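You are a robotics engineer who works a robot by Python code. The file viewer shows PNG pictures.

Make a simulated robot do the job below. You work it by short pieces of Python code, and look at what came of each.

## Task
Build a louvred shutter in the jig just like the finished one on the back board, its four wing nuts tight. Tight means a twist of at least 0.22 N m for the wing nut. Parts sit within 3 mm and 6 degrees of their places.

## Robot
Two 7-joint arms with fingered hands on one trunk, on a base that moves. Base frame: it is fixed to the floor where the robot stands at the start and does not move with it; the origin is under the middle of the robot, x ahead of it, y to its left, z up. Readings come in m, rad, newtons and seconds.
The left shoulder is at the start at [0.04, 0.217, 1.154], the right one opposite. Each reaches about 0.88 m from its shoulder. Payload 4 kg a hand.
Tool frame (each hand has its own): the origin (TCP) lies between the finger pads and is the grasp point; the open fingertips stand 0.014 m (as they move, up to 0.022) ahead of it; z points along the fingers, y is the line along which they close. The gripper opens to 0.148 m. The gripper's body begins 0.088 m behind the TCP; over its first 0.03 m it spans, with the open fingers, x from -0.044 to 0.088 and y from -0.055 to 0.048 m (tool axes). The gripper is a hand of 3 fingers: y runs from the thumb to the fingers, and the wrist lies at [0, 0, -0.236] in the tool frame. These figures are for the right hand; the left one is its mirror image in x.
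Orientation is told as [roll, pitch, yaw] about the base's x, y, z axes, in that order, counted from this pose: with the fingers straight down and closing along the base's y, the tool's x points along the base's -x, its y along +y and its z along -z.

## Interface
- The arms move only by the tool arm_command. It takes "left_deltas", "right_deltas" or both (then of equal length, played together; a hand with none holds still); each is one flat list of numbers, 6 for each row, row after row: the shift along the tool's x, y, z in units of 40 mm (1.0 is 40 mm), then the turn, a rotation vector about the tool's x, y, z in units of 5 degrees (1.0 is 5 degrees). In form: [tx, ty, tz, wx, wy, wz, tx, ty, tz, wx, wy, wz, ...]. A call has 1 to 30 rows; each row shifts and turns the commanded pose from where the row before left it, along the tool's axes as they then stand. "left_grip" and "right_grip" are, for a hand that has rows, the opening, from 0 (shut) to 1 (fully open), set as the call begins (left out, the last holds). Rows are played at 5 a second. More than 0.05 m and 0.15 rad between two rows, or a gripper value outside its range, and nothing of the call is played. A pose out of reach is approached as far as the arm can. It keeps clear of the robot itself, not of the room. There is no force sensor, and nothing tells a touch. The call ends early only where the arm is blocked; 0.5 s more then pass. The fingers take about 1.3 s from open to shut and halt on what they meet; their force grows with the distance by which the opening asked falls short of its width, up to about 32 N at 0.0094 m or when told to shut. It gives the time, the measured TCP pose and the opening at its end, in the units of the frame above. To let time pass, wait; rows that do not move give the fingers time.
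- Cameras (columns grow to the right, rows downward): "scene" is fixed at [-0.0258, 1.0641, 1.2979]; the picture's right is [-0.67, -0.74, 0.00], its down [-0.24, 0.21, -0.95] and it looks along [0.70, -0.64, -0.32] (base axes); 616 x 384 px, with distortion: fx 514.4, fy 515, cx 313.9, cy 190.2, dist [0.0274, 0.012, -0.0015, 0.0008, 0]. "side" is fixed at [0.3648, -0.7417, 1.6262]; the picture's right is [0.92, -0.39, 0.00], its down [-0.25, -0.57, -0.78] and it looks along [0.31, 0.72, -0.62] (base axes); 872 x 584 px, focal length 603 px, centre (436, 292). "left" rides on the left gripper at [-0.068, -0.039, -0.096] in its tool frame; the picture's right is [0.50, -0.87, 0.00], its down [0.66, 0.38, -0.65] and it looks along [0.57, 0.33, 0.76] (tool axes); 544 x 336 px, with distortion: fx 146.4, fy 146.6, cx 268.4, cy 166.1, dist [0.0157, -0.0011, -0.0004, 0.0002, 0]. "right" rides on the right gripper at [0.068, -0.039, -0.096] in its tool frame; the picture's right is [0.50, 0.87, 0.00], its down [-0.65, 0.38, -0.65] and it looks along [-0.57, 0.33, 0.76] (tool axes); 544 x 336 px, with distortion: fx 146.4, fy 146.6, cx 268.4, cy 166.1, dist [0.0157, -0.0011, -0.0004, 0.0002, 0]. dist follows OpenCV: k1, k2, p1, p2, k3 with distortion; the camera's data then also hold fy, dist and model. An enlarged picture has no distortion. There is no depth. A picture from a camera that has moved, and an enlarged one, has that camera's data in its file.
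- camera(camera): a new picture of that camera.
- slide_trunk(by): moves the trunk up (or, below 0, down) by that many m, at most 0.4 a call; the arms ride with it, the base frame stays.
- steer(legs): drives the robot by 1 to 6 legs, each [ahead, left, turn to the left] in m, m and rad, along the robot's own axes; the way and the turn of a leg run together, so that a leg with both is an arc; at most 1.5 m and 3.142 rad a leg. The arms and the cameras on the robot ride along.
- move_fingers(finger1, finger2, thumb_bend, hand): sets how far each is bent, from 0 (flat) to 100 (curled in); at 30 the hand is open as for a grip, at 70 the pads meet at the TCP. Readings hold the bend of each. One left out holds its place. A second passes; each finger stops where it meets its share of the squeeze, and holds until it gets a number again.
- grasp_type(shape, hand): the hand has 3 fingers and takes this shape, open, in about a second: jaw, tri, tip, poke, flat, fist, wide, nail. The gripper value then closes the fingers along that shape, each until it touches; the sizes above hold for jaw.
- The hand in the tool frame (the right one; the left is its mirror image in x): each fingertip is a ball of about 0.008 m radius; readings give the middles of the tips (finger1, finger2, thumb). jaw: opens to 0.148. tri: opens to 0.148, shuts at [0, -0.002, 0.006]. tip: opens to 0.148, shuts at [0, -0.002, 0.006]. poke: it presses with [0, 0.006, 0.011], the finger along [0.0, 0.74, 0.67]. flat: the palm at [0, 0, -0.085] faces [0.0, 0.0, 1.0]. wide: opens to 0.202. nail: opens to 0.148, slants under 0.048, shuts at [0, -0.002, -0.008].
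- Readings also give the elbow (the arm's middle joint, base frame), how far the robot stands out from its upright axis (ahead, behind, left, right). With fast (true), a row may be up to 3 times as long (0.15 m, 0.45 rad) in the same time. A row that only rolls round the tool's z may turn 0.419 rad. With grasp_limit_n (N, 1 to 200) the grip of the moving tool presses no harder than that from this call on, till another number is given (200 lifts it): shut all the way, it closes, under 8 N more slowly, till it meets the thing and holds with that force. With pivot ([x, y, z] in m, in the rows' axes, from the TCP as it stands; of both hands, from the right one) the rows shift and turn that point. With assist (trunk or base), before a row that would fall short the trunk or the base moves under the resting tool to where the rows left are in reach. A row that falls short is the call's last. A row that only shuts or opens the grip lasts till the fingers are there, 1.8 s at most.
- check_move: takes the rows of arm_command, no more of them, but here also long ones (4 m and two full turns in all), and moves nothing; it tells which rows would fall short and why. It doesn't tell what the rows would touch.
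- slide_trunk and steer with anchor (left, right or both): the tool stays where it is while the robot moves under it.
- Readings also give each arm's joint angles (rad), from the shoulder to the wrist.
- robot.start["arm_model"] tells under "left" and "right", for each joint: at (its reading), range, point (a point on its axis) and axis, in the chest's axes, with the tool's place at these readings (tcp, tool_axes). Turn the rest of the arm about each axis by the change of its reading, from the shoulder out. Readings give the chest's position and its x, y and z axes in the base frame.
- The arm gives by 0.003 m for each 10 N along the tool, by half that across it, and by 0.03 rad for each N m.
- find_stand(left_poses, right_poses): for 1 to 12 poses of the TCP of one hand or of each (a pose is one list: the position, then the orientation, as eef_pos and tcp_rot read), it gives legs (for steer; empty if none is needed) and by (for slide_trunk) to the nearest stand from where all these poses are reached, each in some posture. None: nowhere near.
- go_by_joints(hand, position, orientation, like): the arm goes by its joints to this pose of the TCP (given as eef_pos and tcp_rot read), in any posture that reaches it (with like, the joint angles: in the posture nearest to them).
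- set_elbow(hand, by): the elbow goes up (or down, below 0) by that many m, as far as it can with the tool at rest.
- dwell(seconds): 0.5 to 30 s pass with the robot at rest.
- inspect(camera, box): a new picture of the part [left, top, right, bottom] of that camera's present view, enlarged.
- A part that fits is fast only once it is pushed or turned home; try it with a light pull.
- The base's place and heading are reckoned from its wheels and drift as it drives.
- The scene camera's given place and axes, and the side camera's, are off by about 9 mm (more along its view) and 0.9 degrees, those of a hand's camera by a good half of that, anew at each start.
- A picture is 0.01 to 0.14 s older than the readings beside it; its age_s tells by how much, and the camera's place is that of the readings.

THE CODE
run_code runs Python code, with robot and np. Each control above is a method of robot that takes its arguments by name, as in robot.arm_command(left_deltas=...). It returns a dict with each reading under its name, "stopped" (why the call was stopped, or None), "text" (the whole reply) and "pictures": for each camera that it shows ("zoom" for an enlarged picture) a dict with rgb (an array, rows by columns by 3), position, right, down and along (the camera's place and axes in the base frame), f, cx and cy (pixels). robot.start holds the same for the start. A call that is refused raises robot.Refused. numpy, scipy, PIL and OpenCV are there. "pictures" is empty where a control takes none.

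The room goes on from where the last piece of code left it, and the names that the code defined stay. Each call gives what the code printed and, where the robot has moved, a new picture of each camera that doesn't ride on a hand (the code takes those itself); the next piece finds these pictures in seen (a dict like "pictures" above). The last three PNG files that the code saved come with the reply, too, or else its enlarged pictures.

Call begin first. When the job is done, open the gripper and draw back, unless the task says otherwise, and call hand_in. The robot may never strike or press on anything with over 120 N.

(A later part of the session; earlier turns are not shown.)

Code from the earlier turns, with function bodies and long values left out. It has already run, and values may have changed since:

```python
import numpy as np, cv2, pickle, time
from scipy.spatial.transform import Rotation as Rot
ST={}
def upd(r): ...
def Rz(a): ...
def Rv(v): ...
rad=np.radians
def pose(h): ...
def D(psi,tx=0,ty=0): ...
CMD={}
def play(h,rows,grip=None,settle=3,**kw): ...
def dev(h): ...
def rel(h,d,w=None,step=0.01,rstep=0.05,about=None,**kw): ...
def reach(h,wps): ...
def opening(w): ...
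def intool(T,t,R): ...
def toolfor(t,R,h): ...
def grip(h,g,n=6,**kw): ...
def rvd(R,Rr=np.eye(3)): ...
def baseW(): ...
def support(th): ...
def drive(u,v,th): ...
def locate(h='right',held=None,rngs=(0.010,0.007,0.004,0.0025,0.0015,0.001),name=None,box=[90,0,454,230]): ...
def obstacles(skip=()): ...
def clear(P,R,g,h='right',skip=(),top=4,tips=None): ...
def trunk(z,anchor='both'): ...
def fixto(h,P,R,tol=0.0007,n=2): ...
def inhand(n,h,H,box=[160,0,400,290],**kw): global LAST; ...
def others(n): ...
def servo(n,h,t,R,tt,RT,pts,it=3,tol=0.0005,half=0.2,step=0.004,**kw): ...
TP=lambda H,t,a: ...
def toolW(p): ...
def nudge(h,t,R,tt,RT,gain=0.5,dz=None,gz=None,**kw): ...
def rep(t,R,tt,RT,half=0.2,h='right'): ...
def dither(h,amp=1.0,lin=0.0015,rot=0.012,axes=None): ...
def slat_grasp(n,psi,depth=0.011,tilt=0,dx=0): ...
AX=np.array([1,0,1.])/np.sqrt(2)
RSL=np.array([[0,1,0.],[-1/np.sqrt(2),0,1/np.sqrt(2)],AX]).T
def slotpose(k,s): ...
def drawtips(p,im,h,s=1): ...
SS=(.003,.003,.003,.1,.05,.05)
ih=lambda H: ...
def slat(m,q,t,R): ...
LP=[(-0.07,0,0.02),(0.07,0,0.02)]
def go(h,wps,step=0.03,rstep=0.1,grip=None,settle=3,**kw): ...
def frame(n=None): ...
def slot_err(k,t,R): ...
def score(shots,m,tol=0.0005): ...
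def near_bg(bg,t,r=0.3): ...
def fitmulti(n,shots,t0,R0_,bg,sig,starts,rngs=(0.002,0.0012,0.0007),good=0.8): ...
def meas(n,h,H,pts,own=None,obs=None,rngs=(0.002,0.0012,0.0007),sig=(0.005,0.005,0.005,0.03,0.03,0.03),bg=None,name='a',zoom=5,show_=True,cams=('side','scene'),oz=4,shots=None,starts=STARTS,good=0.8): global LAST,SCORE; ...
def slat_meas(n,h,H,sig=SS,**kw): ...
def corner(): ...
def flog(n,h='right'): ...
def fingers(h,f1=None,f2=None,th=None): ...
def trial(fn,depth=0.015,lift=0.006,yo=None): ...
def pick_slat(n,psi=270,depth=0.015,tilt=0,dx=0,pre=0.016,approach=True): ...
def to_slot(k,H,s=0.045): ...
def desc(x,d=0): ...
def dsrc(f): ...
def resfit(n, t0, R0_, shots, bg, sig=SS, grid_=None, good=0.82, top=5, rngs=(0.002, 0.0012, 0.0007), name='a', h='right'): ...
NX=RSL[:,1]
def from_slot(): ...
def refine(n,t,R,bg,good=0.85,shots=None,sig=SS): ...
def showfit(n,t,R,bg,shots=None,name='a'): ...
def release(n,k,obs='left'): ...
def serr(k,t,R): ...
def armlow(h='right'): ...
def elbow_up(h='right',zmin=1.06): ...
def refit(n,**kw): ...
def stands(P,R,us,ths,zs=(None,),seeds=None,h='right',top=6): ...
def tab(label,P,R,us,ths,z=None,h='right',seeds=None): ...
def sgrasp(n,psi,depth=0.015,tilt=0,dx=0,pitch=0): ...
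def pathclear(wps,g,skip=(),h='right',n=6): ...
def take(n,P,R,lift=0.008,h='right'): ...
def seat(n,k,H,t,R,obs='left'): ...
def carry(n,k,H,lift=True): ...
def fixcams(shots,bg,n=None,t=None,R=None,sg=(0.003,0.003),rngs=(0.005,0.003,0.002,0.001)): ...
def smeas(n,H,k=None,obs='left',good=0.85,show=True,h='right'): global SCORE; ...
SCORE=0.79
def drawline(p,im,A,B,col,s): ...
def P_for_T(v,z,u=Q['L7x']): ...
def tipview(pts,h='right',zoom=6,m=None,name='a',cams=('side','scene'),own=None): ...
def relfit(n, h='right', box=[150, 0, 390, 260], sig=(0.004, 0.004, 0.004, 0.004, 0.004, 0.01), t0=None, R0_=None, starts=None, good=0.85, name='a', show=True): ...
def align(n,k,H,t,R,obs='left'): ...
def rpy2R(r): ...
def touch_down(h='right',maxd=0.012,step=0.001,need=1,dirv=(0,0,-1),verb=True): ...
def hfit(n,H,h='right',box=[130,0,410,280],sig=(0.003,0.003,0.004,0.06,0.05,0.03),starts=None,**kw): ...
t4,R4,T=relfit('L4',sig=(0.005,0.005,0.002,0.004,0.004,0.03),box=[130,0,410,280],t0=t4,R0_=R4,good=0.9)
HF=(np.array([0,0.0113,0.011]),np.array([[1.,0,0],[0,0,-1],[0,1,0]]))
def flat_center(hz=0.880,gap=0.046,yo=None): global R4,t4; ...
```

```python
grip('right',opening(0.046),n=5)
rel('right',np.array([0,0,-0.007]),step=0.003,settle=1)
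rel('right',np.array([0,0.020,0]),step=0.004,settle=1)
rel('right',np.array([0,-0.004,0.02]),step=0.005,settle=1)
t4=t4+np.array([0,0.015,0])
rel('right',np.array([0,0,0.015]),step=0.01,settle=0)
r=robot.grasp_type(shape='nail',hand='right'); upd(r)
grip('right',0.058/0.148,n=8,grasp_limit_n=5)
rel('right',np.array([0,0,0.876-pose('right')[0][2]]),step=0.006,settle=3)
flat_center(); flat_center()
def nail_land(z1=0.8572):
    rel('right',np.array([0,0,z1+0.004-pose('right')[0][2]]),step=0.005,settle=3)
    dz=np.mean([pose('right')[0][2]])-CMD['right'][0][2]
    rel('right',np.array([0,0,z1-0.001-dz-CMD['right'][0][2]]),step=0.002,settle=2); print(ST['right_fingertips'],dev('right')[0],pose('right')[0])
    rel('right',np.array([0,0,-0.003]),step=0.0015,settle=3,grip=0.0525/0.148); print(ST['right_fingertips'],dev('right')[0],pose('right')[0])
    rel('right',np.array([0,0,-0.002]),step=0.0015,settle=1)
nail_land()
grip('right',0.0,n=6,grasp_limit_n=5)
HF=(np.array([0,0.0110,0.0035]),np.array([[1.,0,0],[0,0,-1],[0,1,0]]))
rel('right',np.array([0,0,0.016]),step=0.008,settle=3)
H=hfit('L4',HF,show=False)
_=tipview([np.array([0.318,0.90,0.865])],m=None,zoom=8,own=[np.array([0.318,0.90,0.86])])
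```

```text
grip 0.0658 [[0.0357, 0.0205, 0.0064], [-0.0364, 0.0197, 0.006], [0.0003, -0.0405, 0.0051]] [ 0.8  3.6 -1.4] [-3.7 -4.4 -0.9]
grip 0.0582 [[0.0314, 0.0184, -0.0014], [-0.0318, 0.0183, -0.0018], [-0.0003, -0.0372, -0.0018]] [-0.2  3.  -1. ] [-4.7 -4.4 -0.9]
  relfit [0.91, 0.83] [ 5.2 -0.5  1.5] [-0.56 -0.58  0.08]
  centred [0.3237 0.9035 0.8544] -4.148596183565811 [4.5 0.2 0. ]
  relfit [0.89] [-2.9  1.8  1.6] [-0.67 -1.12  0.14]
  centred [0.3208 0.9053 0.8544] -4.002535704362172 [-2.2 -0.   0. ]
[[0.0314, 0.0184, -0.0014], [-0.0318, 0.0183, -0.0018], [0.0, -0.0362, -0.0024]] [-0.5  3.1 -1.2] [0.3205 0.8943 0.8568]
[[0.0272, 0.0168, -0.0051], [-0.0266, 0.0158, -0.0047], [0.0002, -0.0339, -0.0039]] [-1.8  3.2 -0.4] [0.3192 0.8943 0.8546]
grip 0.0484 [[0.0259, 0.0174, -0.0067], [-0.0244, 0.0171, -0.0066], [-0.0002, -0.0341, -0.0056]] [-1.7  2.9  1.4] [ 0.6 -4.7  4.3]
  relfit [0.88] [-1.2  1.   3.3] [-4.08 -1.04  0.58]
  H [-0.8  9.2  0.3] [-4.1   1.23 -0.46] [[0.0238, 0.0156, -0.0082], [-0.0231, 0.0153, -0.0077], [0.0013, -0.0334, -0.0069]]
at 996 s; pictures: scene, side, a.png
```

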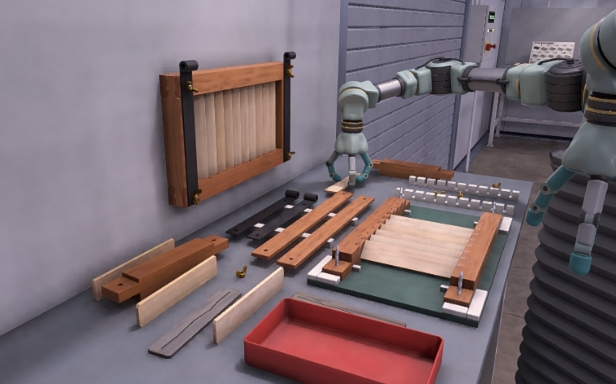

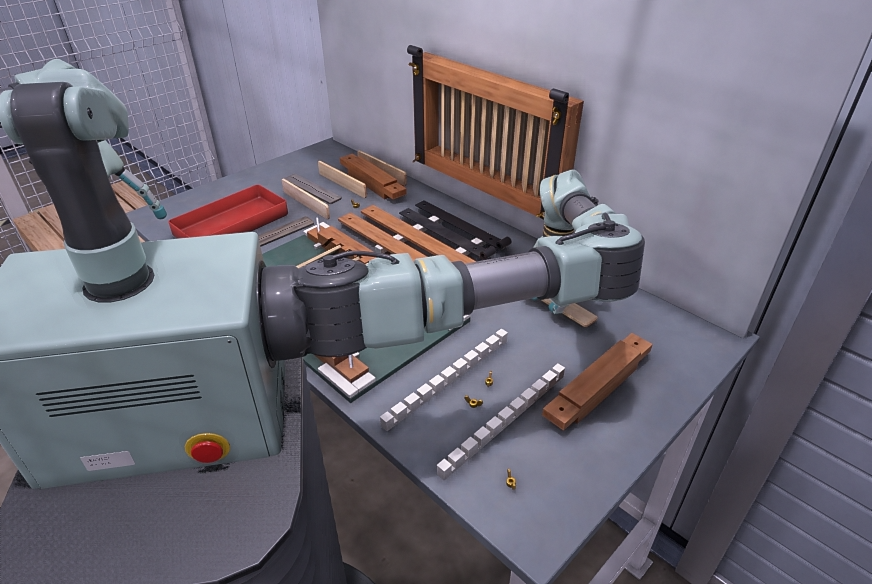

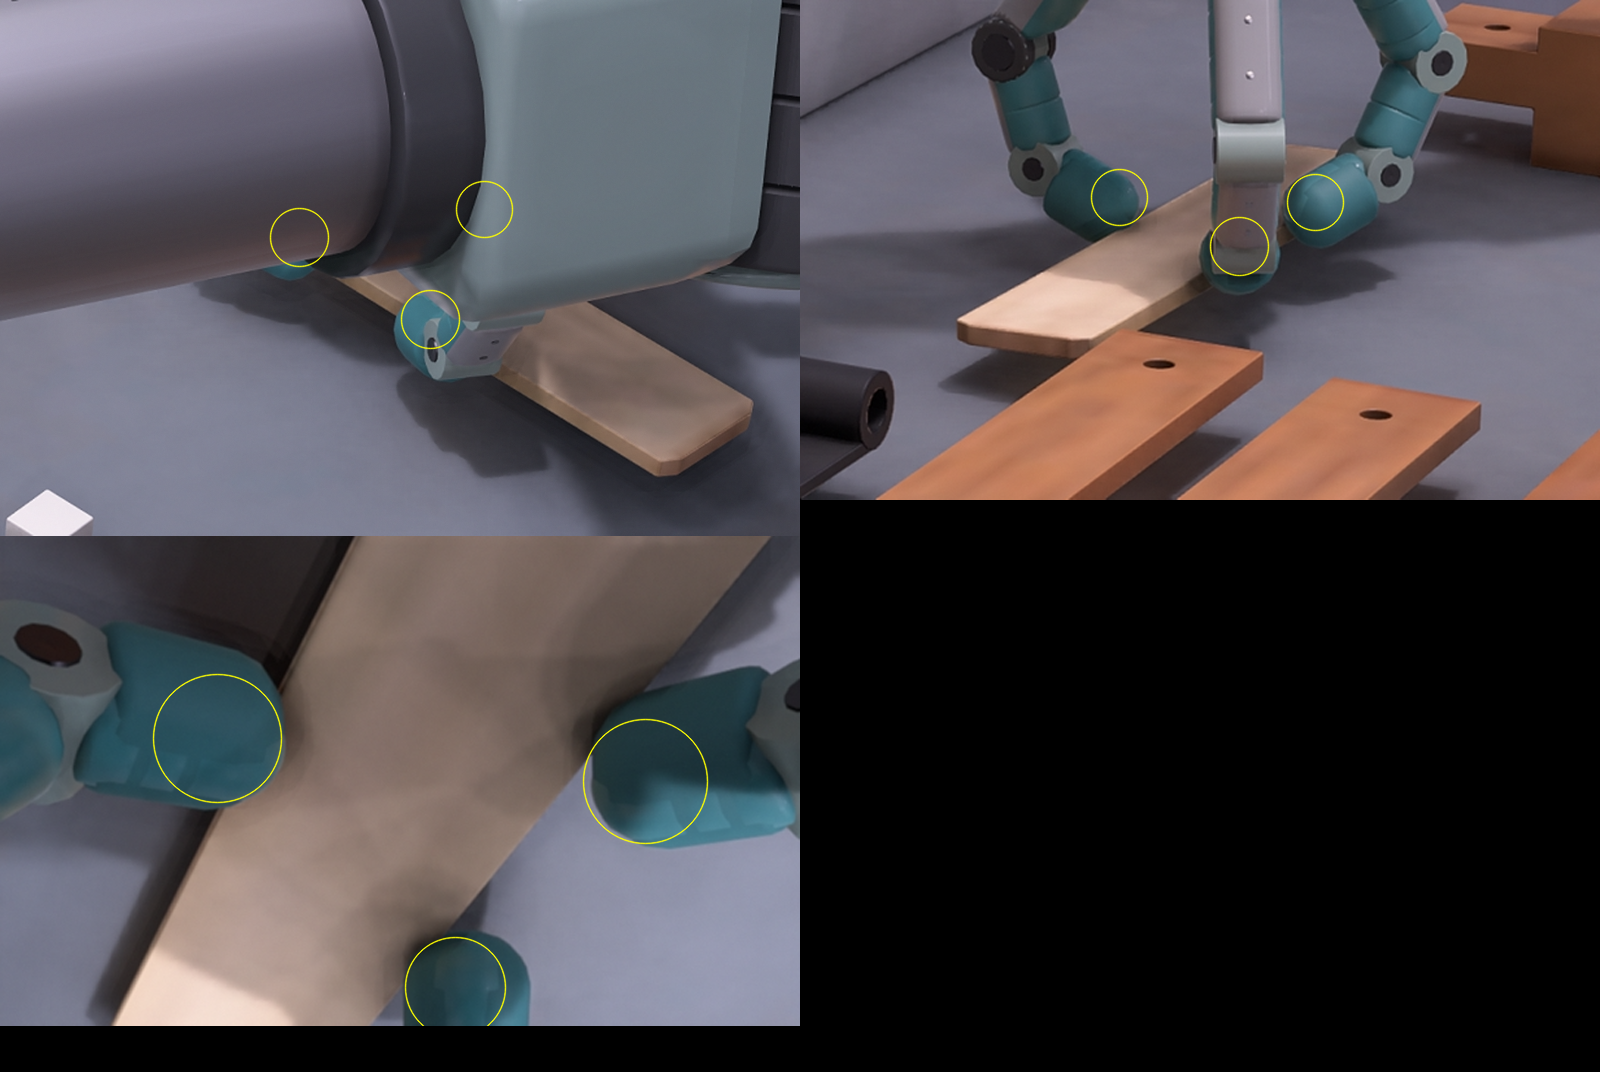

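```python
for i in range(3):
    rel('right',np.array([0.012,0,-0.002 if i==0 else 0]),step=0.004,settle=10)
    H=hfit('L4',H,show=False,starts=[(0,0,0,0,0,0),(0,0,-0.002,0,0,0)]); print(ST['right_opening'])
_=tipview([np.array([0.35,0.90,0.865])],m=None,zoom=8,own=[np.array([0.35,0.90,0.86])])
```

```text
relfit [0.87] [-0.2  0.5  0.8] [-0.67  0.24  0.01]
  H [-0.7  9.3 -0.5] [-0.69 -0.23 -0.02] [[0.0236, 0.0166, -0.0087], [-0.0224, 0.0157, -0.0092], [0.0013, -0.0334, -0.0069]]
0.0461
  relfit [0.87] [-0.4  0.3  1.8] [ 0.03 -0.01 -0.04]
  H [-0.7  9.2 -0.5] [-0.03  0.    0.03] [[0.0236, 0.0166, -0.0087], [-0.0224, 0.0157, -0.0092], [0.0013, -0.0334, -0.0069]]
0.0461
  relfit [0.86] [-0.6  0.7  3. ] [-2.54  0.55 -0.19]
  H [-0.7  9.2 -1.2] [-2.64 -0.35  0.23] [[0.0236, 0.0166, -0.0087], [-0.0224, 0.0157, -0.0092], [0.0013, -0.0334, -0.0069]]
0.0461
at 1005 s; pictures: scene, side, a.png
```

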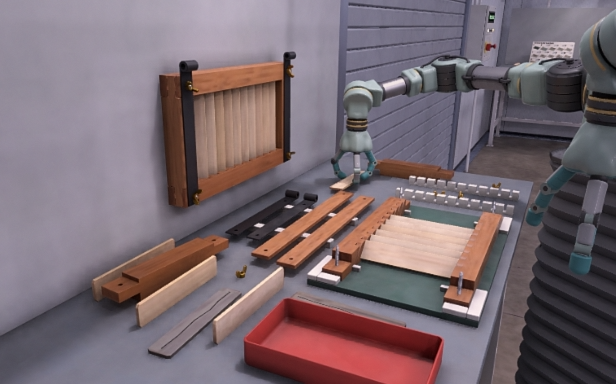

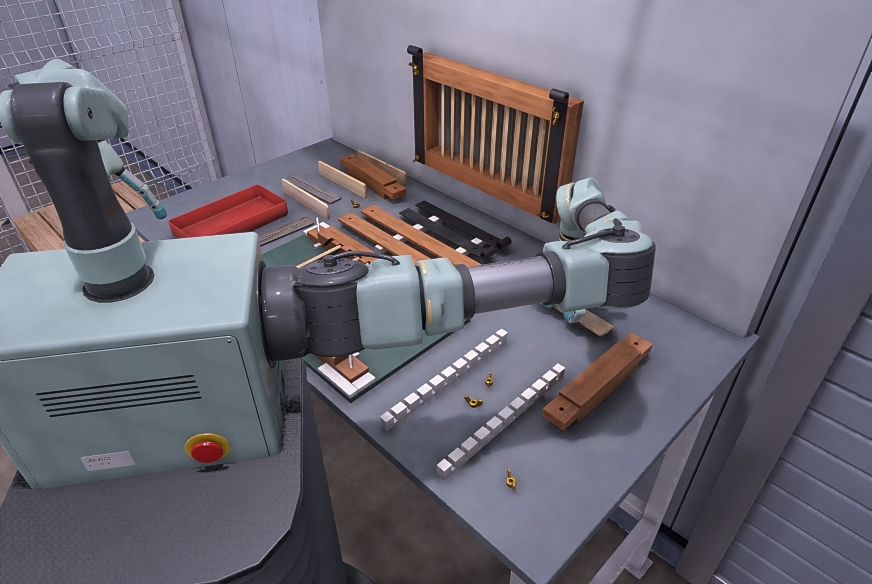

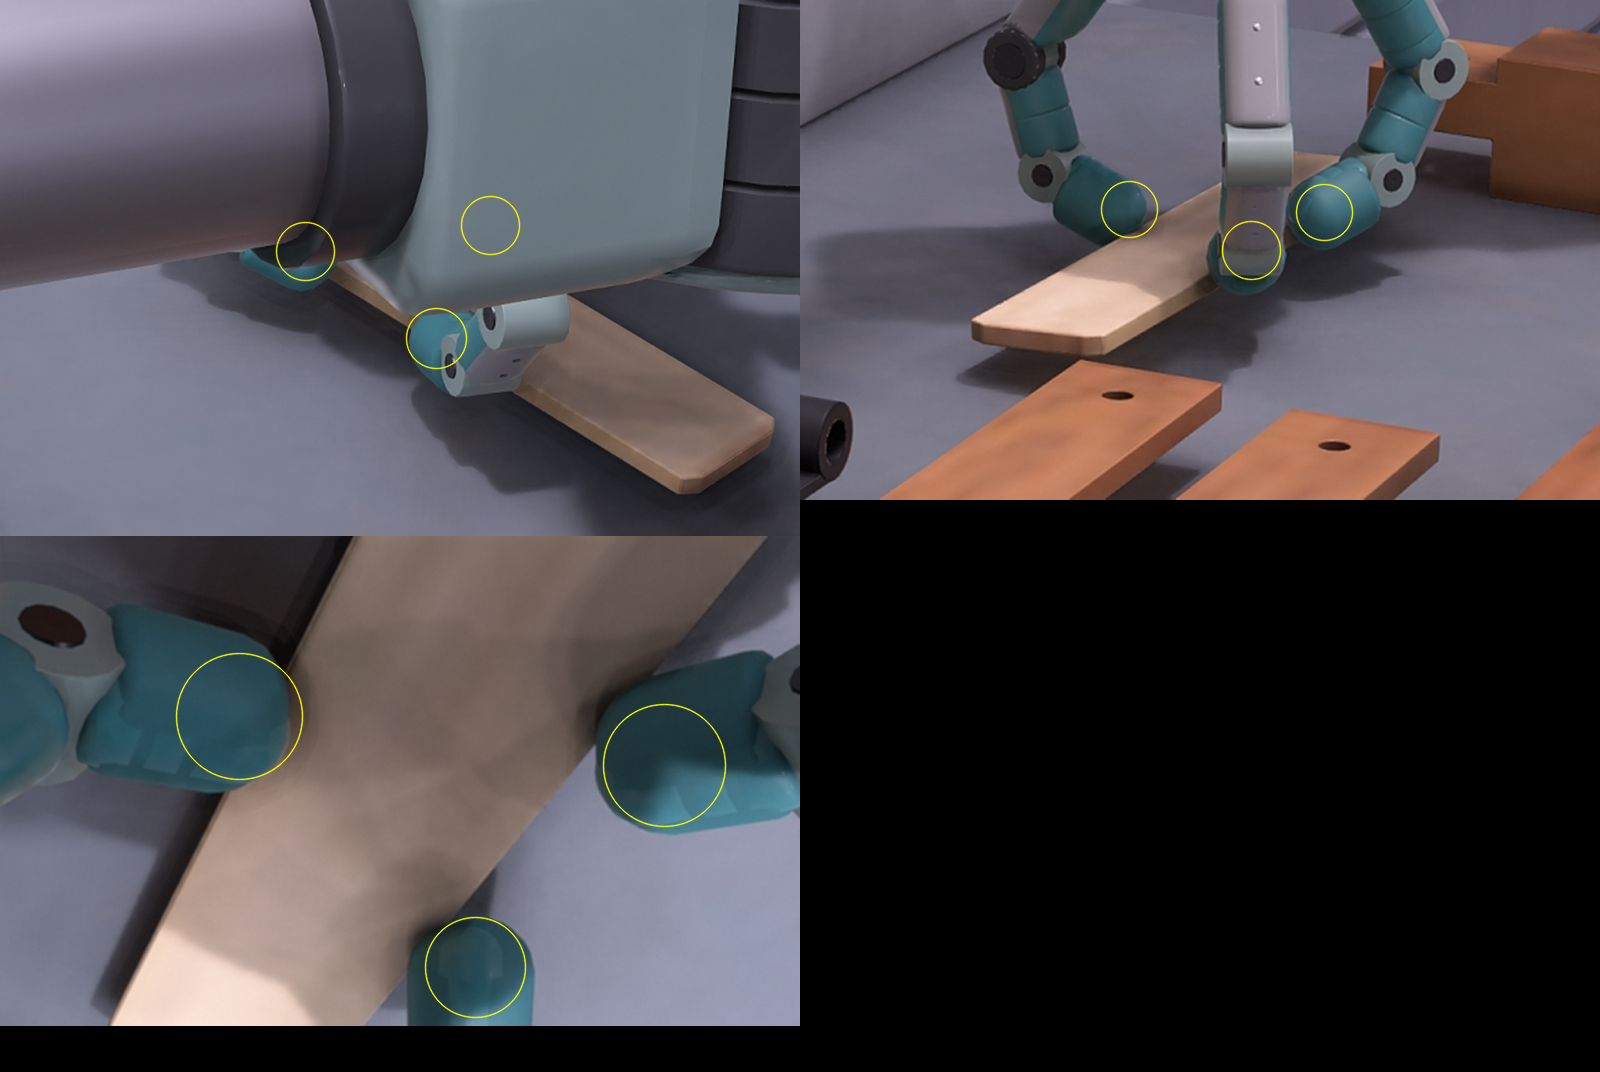

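```python
rel('right',np.array([0,-0.01,0.06]),step=0.008,settle=0)
go('right',[(np.array([0.30,0.82,0.94]),D(265))],step=0.012,settle=2)
def relbase(a,l,z):
    u,v,th=baseW(); th=rad(th)
    return np.array([u-a*np.sin(th)-l*np.cos(th), v+a*np.cos(th)-l*np.sin(th), z])
Pl=relbase(0.33,0.38,1.03); Rl=Rz(rad(20))@CMD['left'][1]
print(Pl,reach('left',[(Pl,Rl)]))
go('left',[(Pl,Rl)],step=0.025,settle=1)
print(ST['right_fingertips'],ST['stands out'])
drive(-0.08,0.16,35)
print(pose('left')[0],pose('right')[0],ST['right_fingertips'])
H=hfit('L4',H,starts=[(0,0,0,0,0,0),(0,0,-0.002,0,0,0)])
```

```text
[-0.2284  0.0523  1.03  ] (True, 'every row is in reach')
[[0.0229, 0.0161, -0.0085], [-0.0228, 0.0158, -0.0082], [0.0013, -0.0334, -0.0069]] [0.397, 0.276, 0.639, 0.651]
base [-0.085  0.155 35.58 ] None []
[-0.5878  0.2047  1.0299] [0.1689 0.7583 0.9385] [[0.0229, 0.0161, -0.0085], [-0.0233, 0.016, -0.0088], [0.0013, -0.0334, -0.0069]]
  relfit [0.89] [-0.   0.3 -1. ] [ 2.37 -1.77  0.02]
  H [-0.8  9.4 -0. ] [ 2.77  0.69 -0.15] [[0.0229, 0.0161, -0.0085], [-0.0233, 0.016, -0.0088], [0.0013, -0.0334, -0.0069]]
at 1017 s; pictures: scene, side, a.png
```

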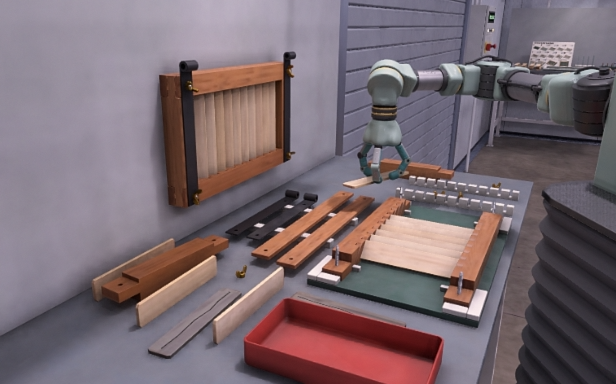

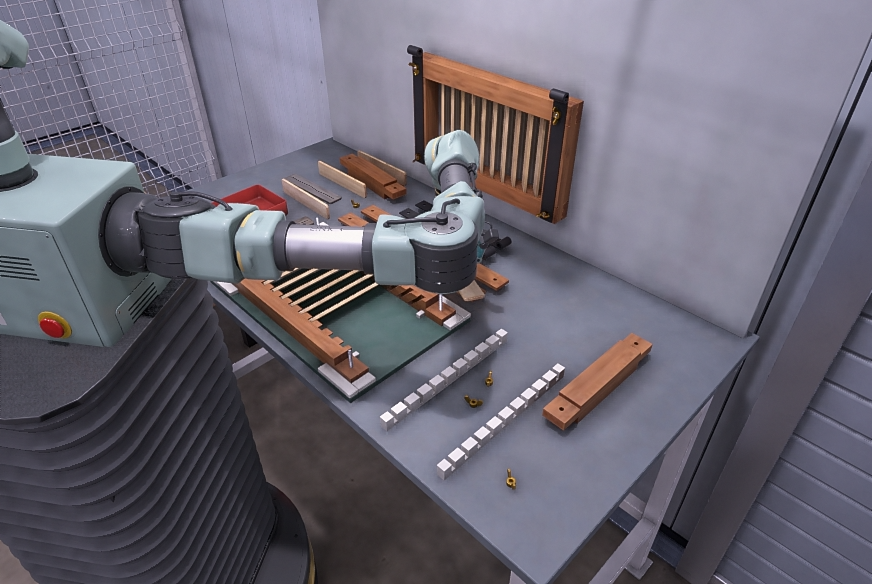

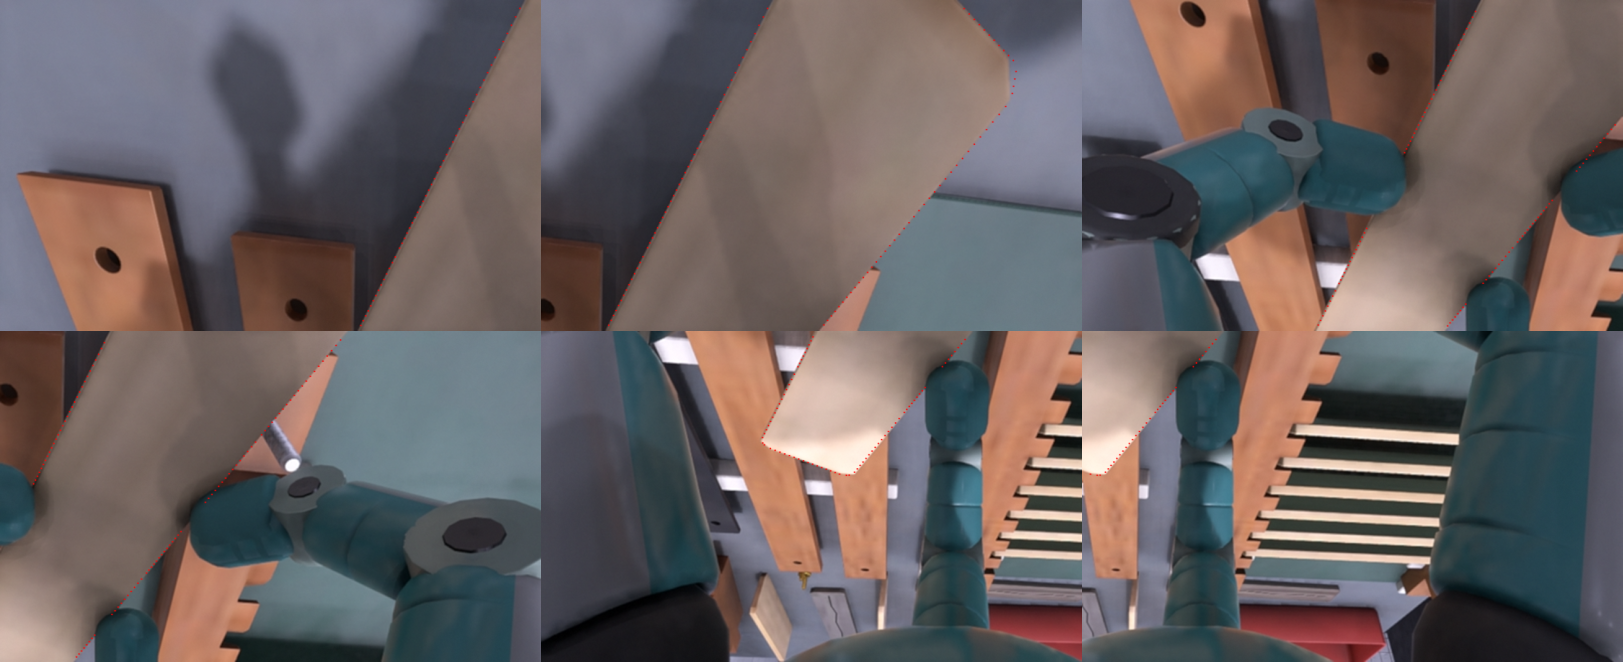

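```python
_=locate('right',held=('L4','right',H),name='b')
H4=(np.array([-0.0008,0.0094,0.0005]),Rv(np.array([-0.03,0.02,-0.01]))@np.array([[1.,0,0],[0,0,-1],[0,1,0]])@Rz(np.pi))
print(np.round(H4[0],4),rvd(H[1]@Rz(np.pi),H4[1]))
P,R=toolfor(*slotpose(0,0.055),H4); print(P,np.round(R,2))
wps=[(np.array([0.06,0.66,0.955]),D(215)),(np.array([-0.06,0.60,0.96]),D(180)),(P+np.array([0,0,0.015]),R),(P,R)]
print(reach('right',wps+[toolfor(*slotpose(0,-0.01),H4)]))
go('right',wps,step=0.012,rstep=0.05,settle=4)
print(ST['right_fingertips'],ST['right_joint angles'],ST['right_elbow'])
bgm=frame('L4')
t,R=meas('L4','right',H4,LP,own=('right',[130,0,410,280]),bg=bgm,zoom=6,sig=SS,rngs=(0.003,0.0015,0.0007),good=0.82)
slot_err(0,t,R)
```

```text
locate n 690 med 0.13 shift [ 5.    1.02 -0.14] base [-0.0801  0.1556 35.4439]
[-0.0008  0.0094  0.0005] [-2.96  0.2   0.23]
[-0.1002  0.5988  0.9256] [[ 0.01 -0.69  0.73]
 [-1.    0.01  0.02]
 [-0.02 -0.73 -0.69]]
(True, 'every row is in reach')
[[0.0229, 0.0161, -0.0085], [-0.0233, 0.016, -0.0088], [0.0013, -0.0334, -0.0069]] [1.639, 0.431, -1.972, 1.806, -2.335, 2.56, 2.532] [0.6031, 0.2731, 1.1915]
  score [np.float64(0.73), np.float64(0.73), np.float64(0.73), np.float64(0.72), np.float64(0.72)]
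  slot 0: ends (along,across,s) mm [ 3.4 -4.1 50.7] [ 3.3 -0.7 53.3] rot [ 1.42 -0.77  1.03] [-1.   3.5 -4. ] [ 6.9  0.5 -0.8]
at 1028 s; pictures: scene, side, b.png, a.png
```

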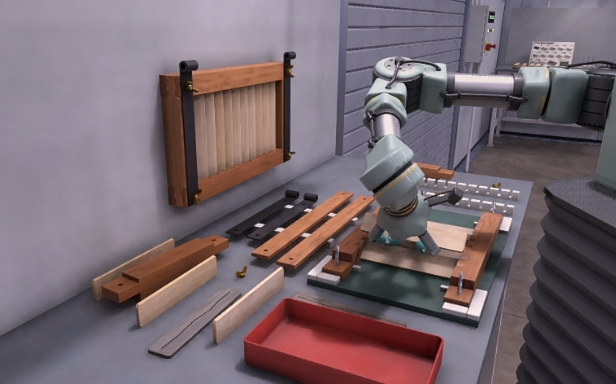

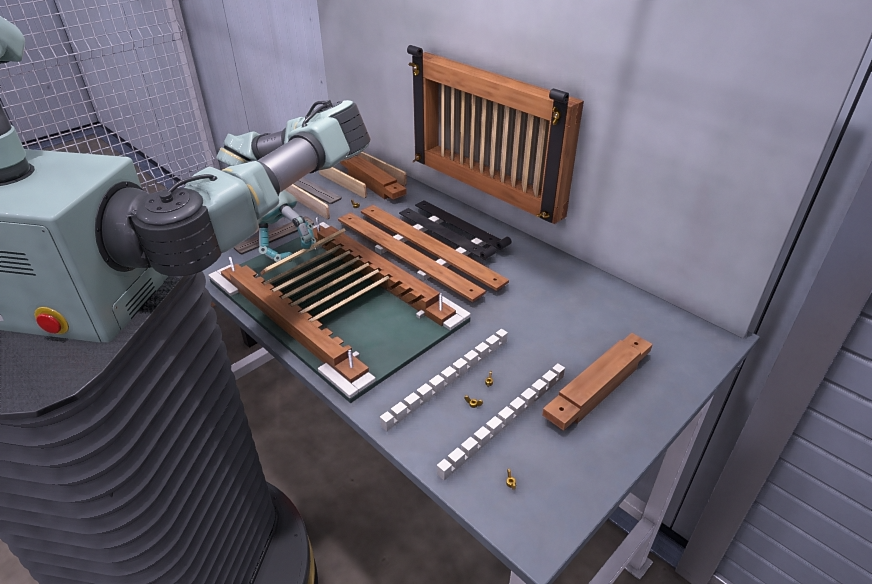

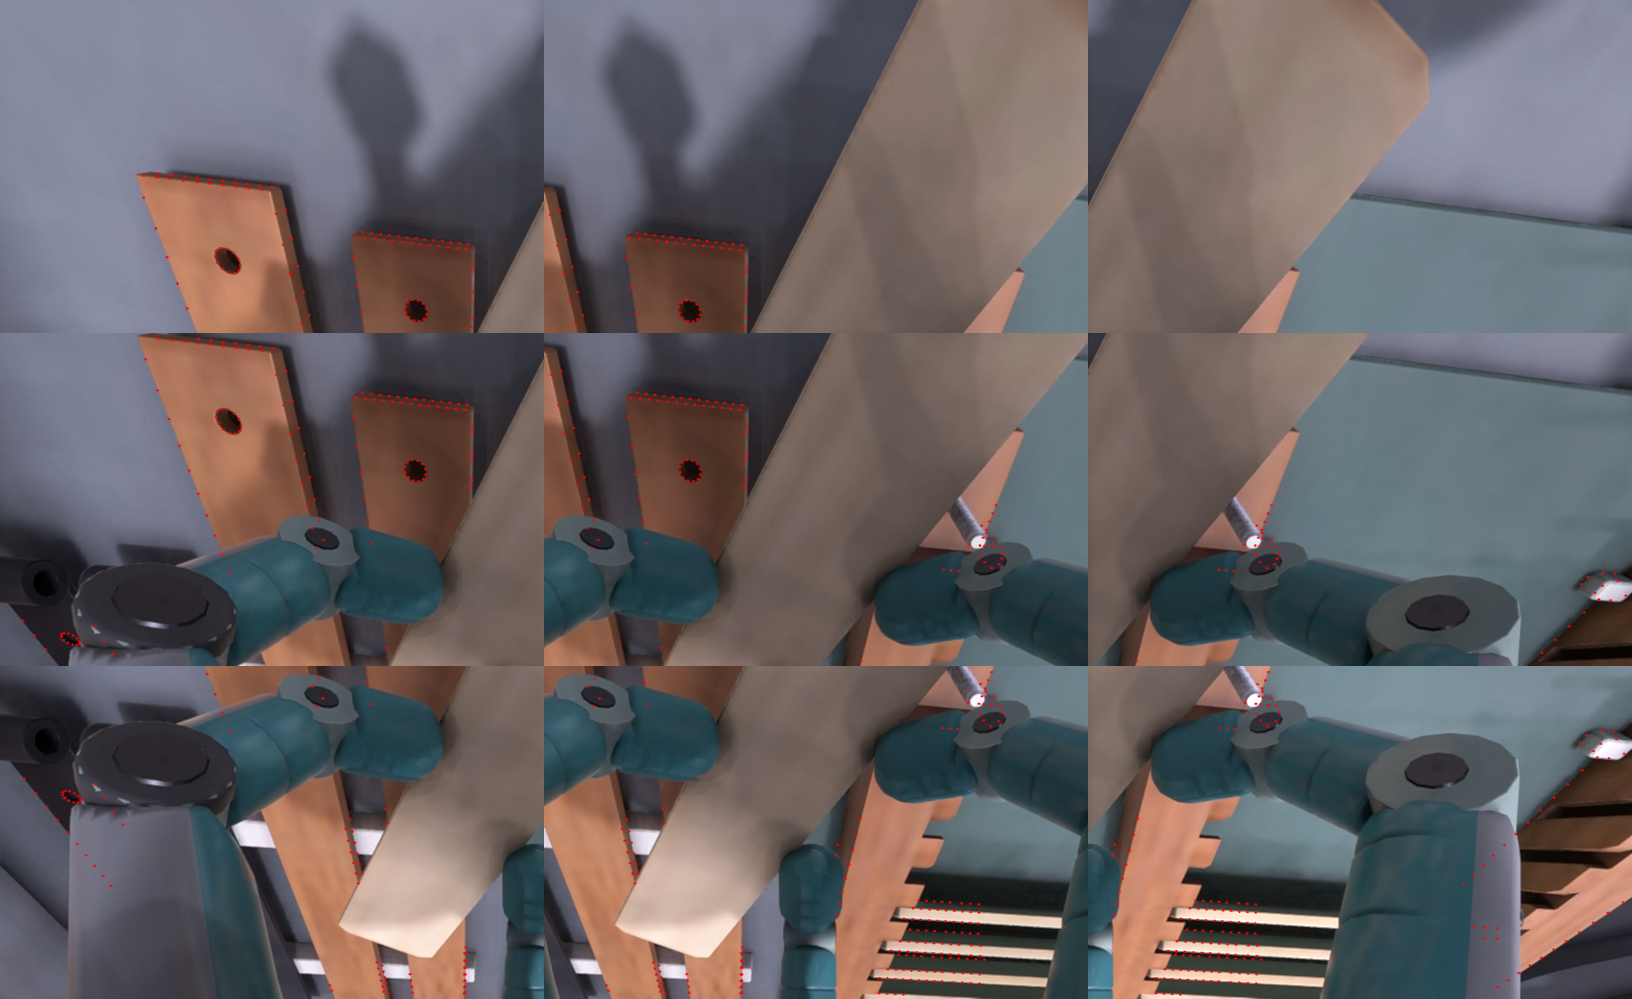

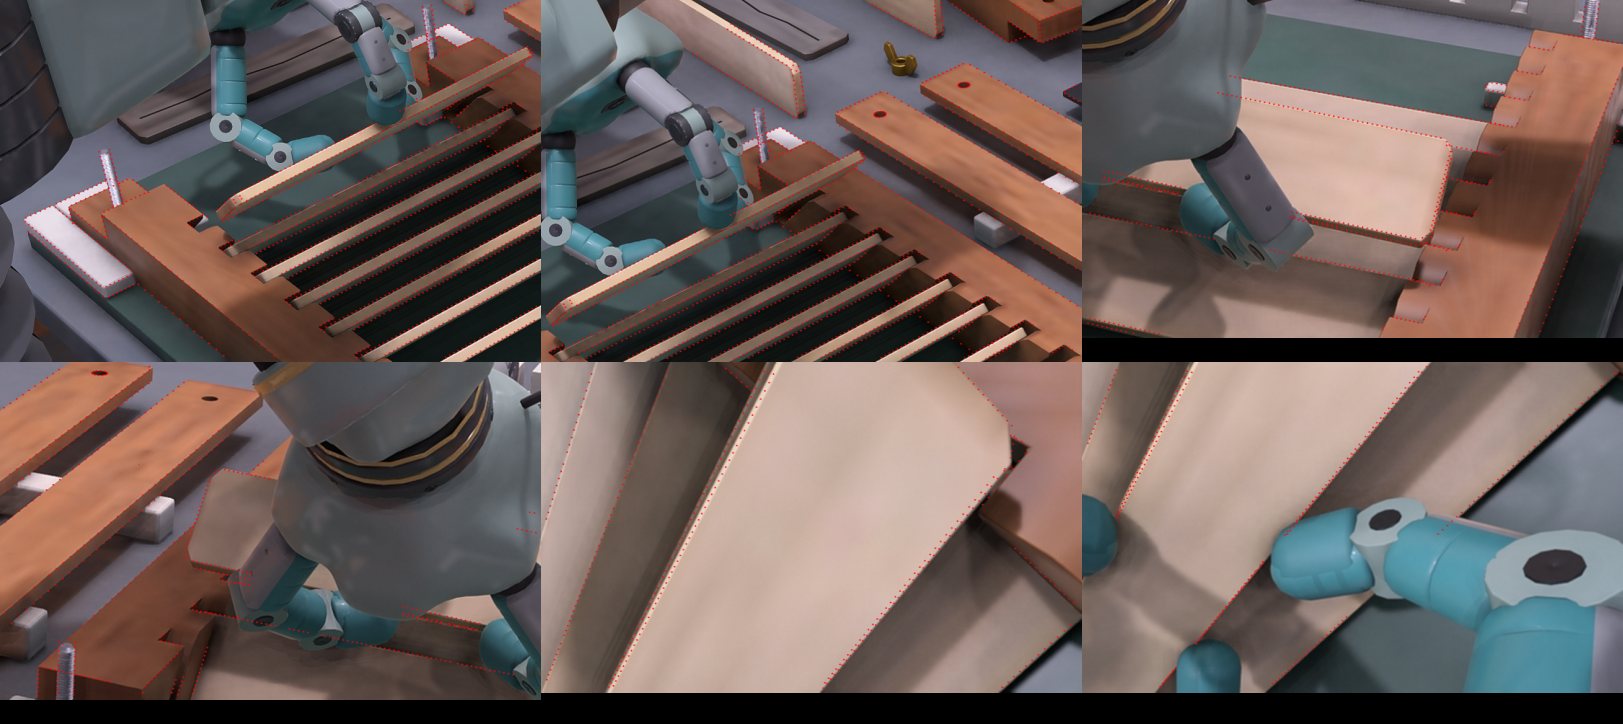

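```python
def m4(H,k=0,show=True,good=0.86):
    global SCORE
    bg=frame('L4')
    t,R=meas('L4','right',H,LP,own=None,bg=bg,zoom=6,sig=SS,rngs=(0.003,0.0015,0.0007),good=good,show_=False,starts=[(0,0,0,0,0,0)])
    if SCORE<good: SCORE,t,R=refine('L4',t,R,bg,good)
    H=intool(pose('right'),t,R); print('  H',np.round(H[0]*1000,1),rvd(H[1],H4[1]),ST['right_fingertips'])
    slot_err(k,t,R)
    if show: showfit('L4',t,R,bg)
    return t,R,H
H=intool(pose('right'),t,R)
t,R,H=m4(H,show=False)
nudge('right',t,R,*slotpose(0,0.042),gain=0.9)
t,R,H=m4(H)
```

```text
score [np.float64(0.82)]
  refined 0.822
  H [-0.   9.1  0.8] [-1.39 -0.75  0.78] [[0.0229, 0.0161, -0.0085], [-0.0233, 0.016, -0.0088], [0.0013, -0.0334, -0.0069]]
  slot 0: ends (along,across,s) mm [ 2.8 -4.1 50. ] [ 2.7 -0.7 53.4] rot [ 1.43 -1.03  1.05] [-1.   3.5 -4. ] [ 6.9  0.5 -0.8]
  score [np.float64(0.82)]
  refined 0.826
  H [-0.2 10.1  1.4] [-1.48 -0.77  0.63] [[0.0229, 0.0161, -0.0085], [-0.0233, 0.016, -0.0088], [0.0013, -0.0334, -0.0069]]
  slot 0: ends (along,across,s) mm [ 0.6  0.  42.7] [ 0.6  1.1 43.3] rot [ 0.13 -0.18  0.32] [-1.3  3.4 -2.4] [12.1 -1.2 -0.9]
at 1030 s; pictures: scene, side, a.png
```

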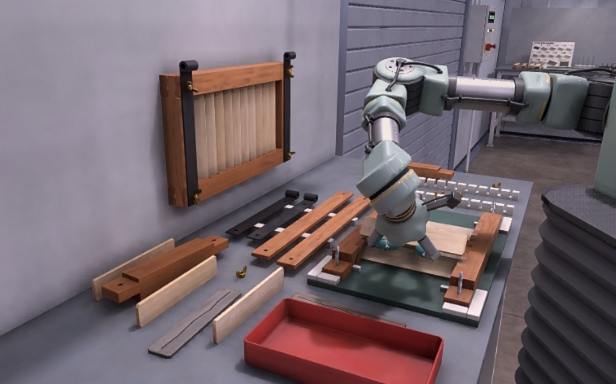

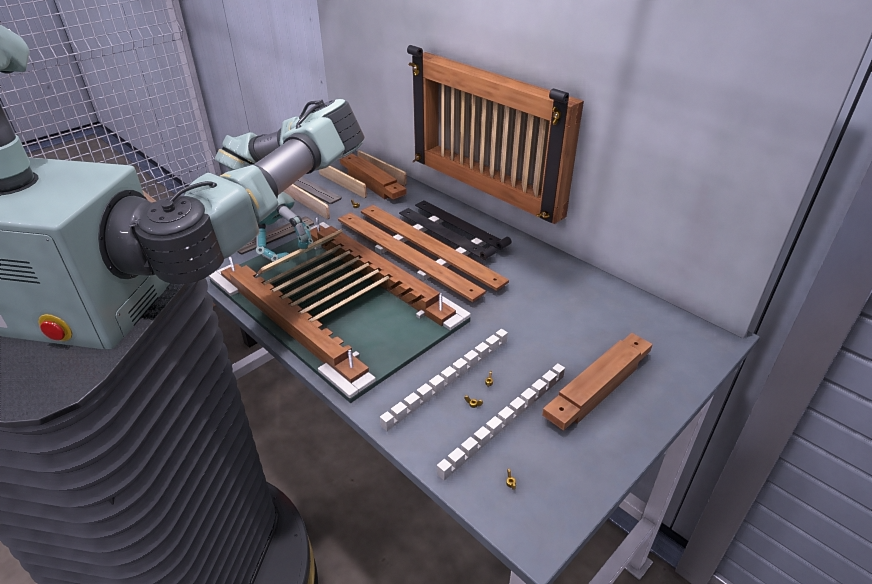

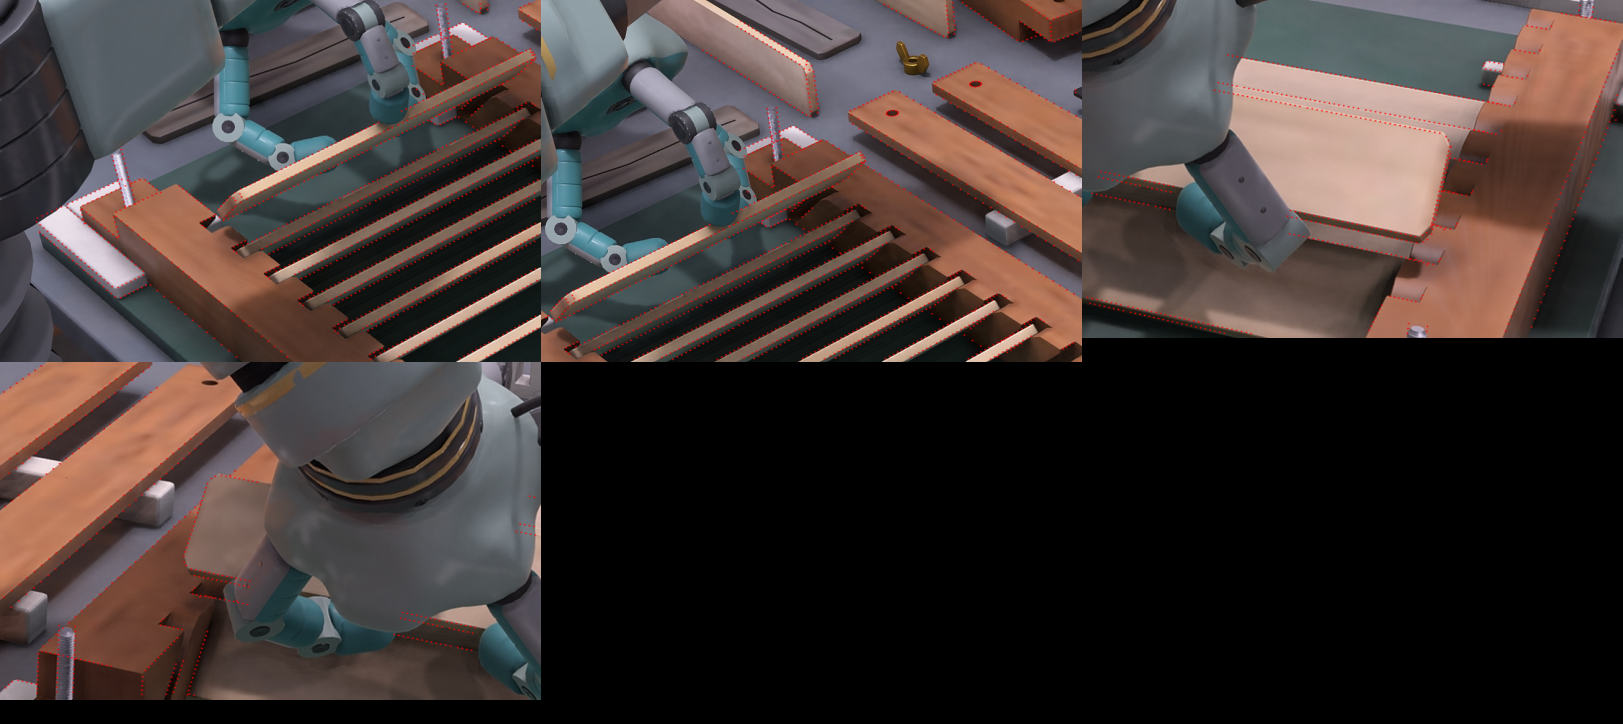

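```python
tt,RT=slotpose(0,0.037); tt=tt-NX*0.0002
nudge('right',t,R,tt,RT,gain=0.7)
rel('right',-AX*0.012,step=0.003,settle=3)
t,R,H=m4(H,good=0.8,show=False)
e,w=serr(0,t,R); mm=e.mean(0)
if np.abs(e[:,1]).max()<0.0013 and abs(mm[0])<0.0013:
    rel('right',-RSL@np.array([mm[0],mm[1]+0.0002,0])*0.8-AX*0.001,step=0.003,settle=1)
    rel('right',-AX*(mm[2]-0.001-0.012),step=0.002,settle=3)
    t,R,H=m4(H,good=0.8)
else: showfit('L4',t,R,frame('L4'))
```

```text
score [np.float64(0.83)]
  H [-0.6 10.8  0.8] [-1.57 -0.95  0.33] [[0.0229, 0.0161, -0.0085], [-0.0233, 0.016, -0.0088], [0.0013, -0.0334, -0.0069]]
  slot 0: ends (along,across,s) mm [ 0.   0.8 27.8] [ 0.   1.1 25.9] rot [-0.07  0.57  0.12] [-1.   3.  -1.6] [ 6.4 -4.7  1.3]
  score [np.float64(0.83)]
  H [-0.3  9.9  1.7] [-1.51 -0.88  0.28] [[0.0229, 0.0161, -0.0085], [-0.0233, 0.016, -0.0088], [0.0013, -0.0334, -0.0069]]
  slot 0: ends (along,across,s) mm [-0.3 -0.6 13.2] [-0.3 -0.5 11.1] rot [-0.13  0.62  0.04] [-1.8  3.  -1.9] [ 6.4 -4.7  1.3]
at 1035 s; pictures: scene, side, a.png
```

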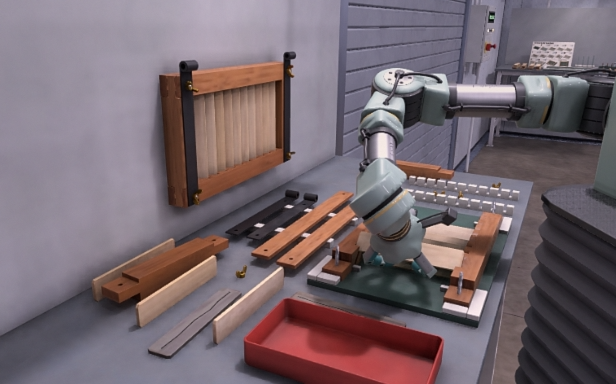

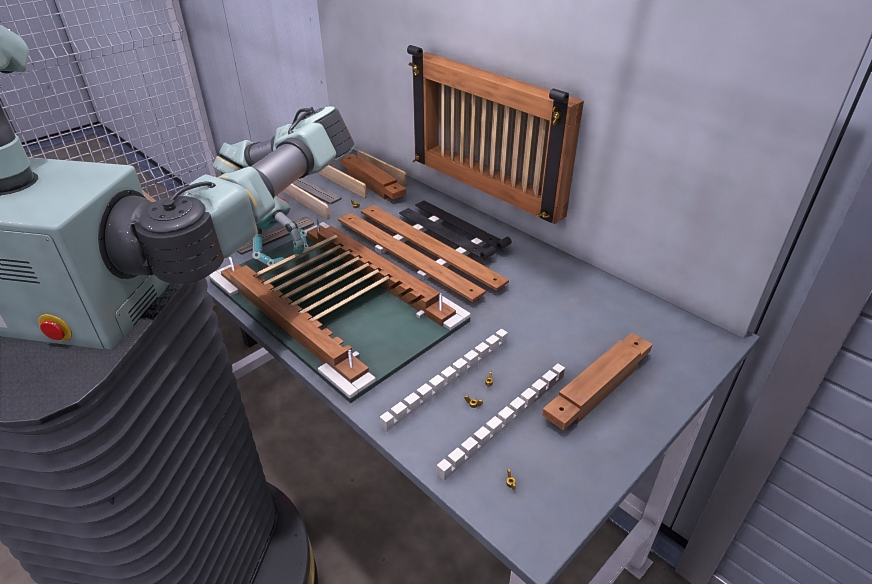

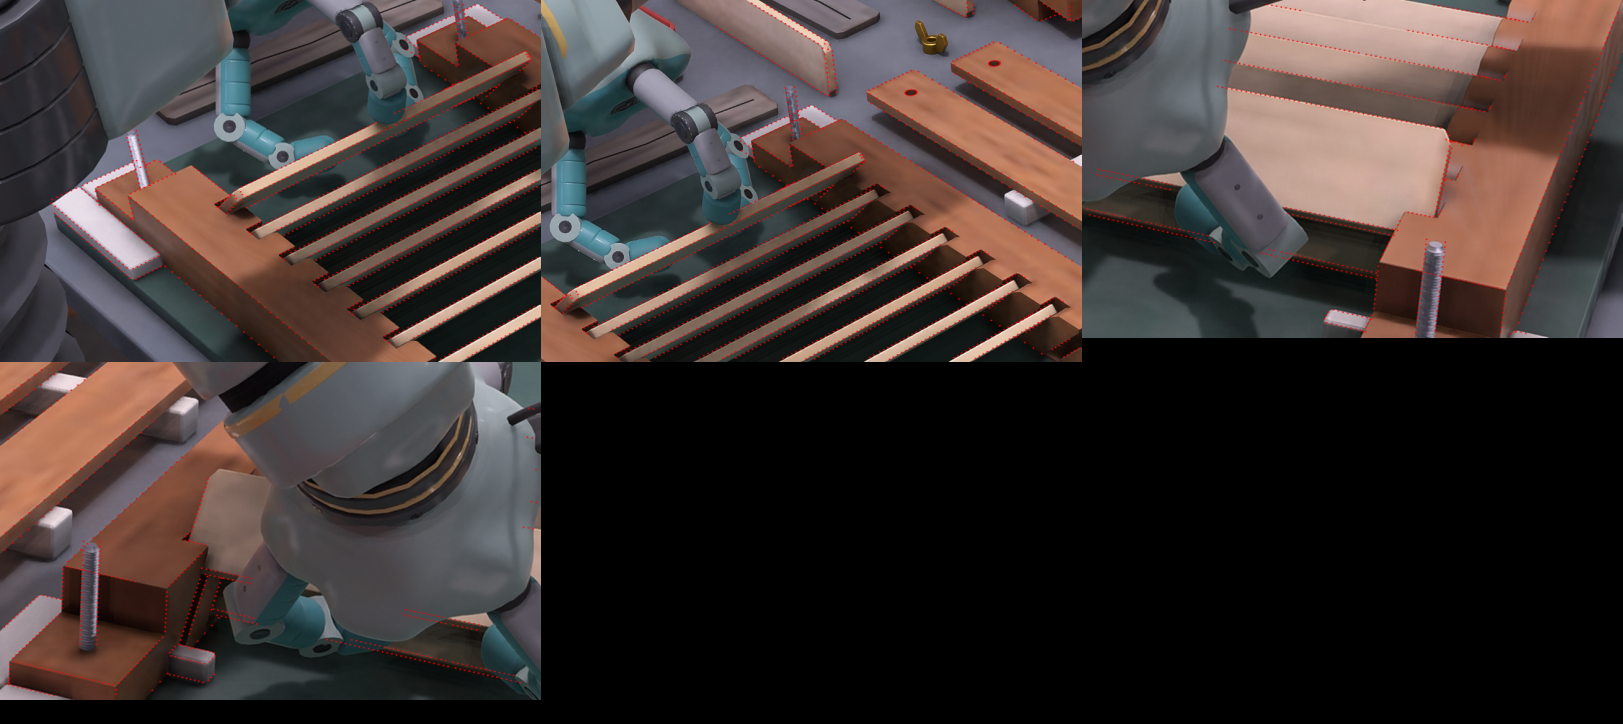

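```python
rel('right',NX*0.0004-AX*0.0155,step=0.002,settle=3)
t,R,H=m4(H,good=0.8,show=False)
grip('right',0.056/0.148,n=5)
rel('right',NX*0.03+np.array([0,0,0.003]),step=0.004,settle=0)
rel('right',np.array([-0.01,0,0.04]),step=0.01,settle=3)
for s0 in (-0.0185,-0.004):
    t,R=meas('L4',None,slotpose(0,s0),LP,bg=frame('L4'),sig=(0.003,0.0001,0.003,0.01,0.01,0.01),starts=[(0,0,0,0,0,0),(0.003,0,0.003,0,0,0),(-0.003,0,-0.003,0,0,0)],zoom=6,good=0.8,name='a' if s0<-0.01 else 'b')
    slot_err(0,t,R)
```

```text
score [np.float64(0.8)]
  refined 0.796
  H [-0.2 10.3  2.2] [-1.52 -0.84  1.13] [[0.0229, 0.0161, -0.0085], [-0.0233, 0.016, -0.0088], [0.0013, -0.0334, -0.0069]]
  slot 0: ends (along,across,s) mm [-0.4 -0.5 -2.6] [-0.4 -0.3 -1.9] rot [-0.11 -0.23  0.04] [-0.9  2.9 -0.7] [ 6.4 -4.7  1.3]
grip 0.055 [[0.03, 0.0184, -0.0036], [-0.0295, 0.0192, -0.0037], [-0.001, -0.0362, -0.0039]] [-1.   2.9 -0.6] [ 8.4 -4.7  1.3]
  score [np.float64(0.8), np.float64(0.65), np.float64(0.59)]
  slot 0: ends (along,across,s) mm [  0.2  -0.5 -17.8] [  0.2  -0.1 -18.6] rot [-0.33  0.24  0.11] [-1.8  2.9 -2.1] [ 6.4 -4.7  1.3]
  score [np.float64(0.49), np.float64(0.19), np.float64(0.11)]
  slot 0: ends (along,across,s) mm [ -1.3  -0.  -10.1] [-1.3 -0.4 -5.6] rot [ 1.83 -1.38 -0.08] [-1.8  2.9 -2.1] [ 6.4 -4.7  1.3]
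at 1043 s; pictures: scene, side, a.png, b.png
```

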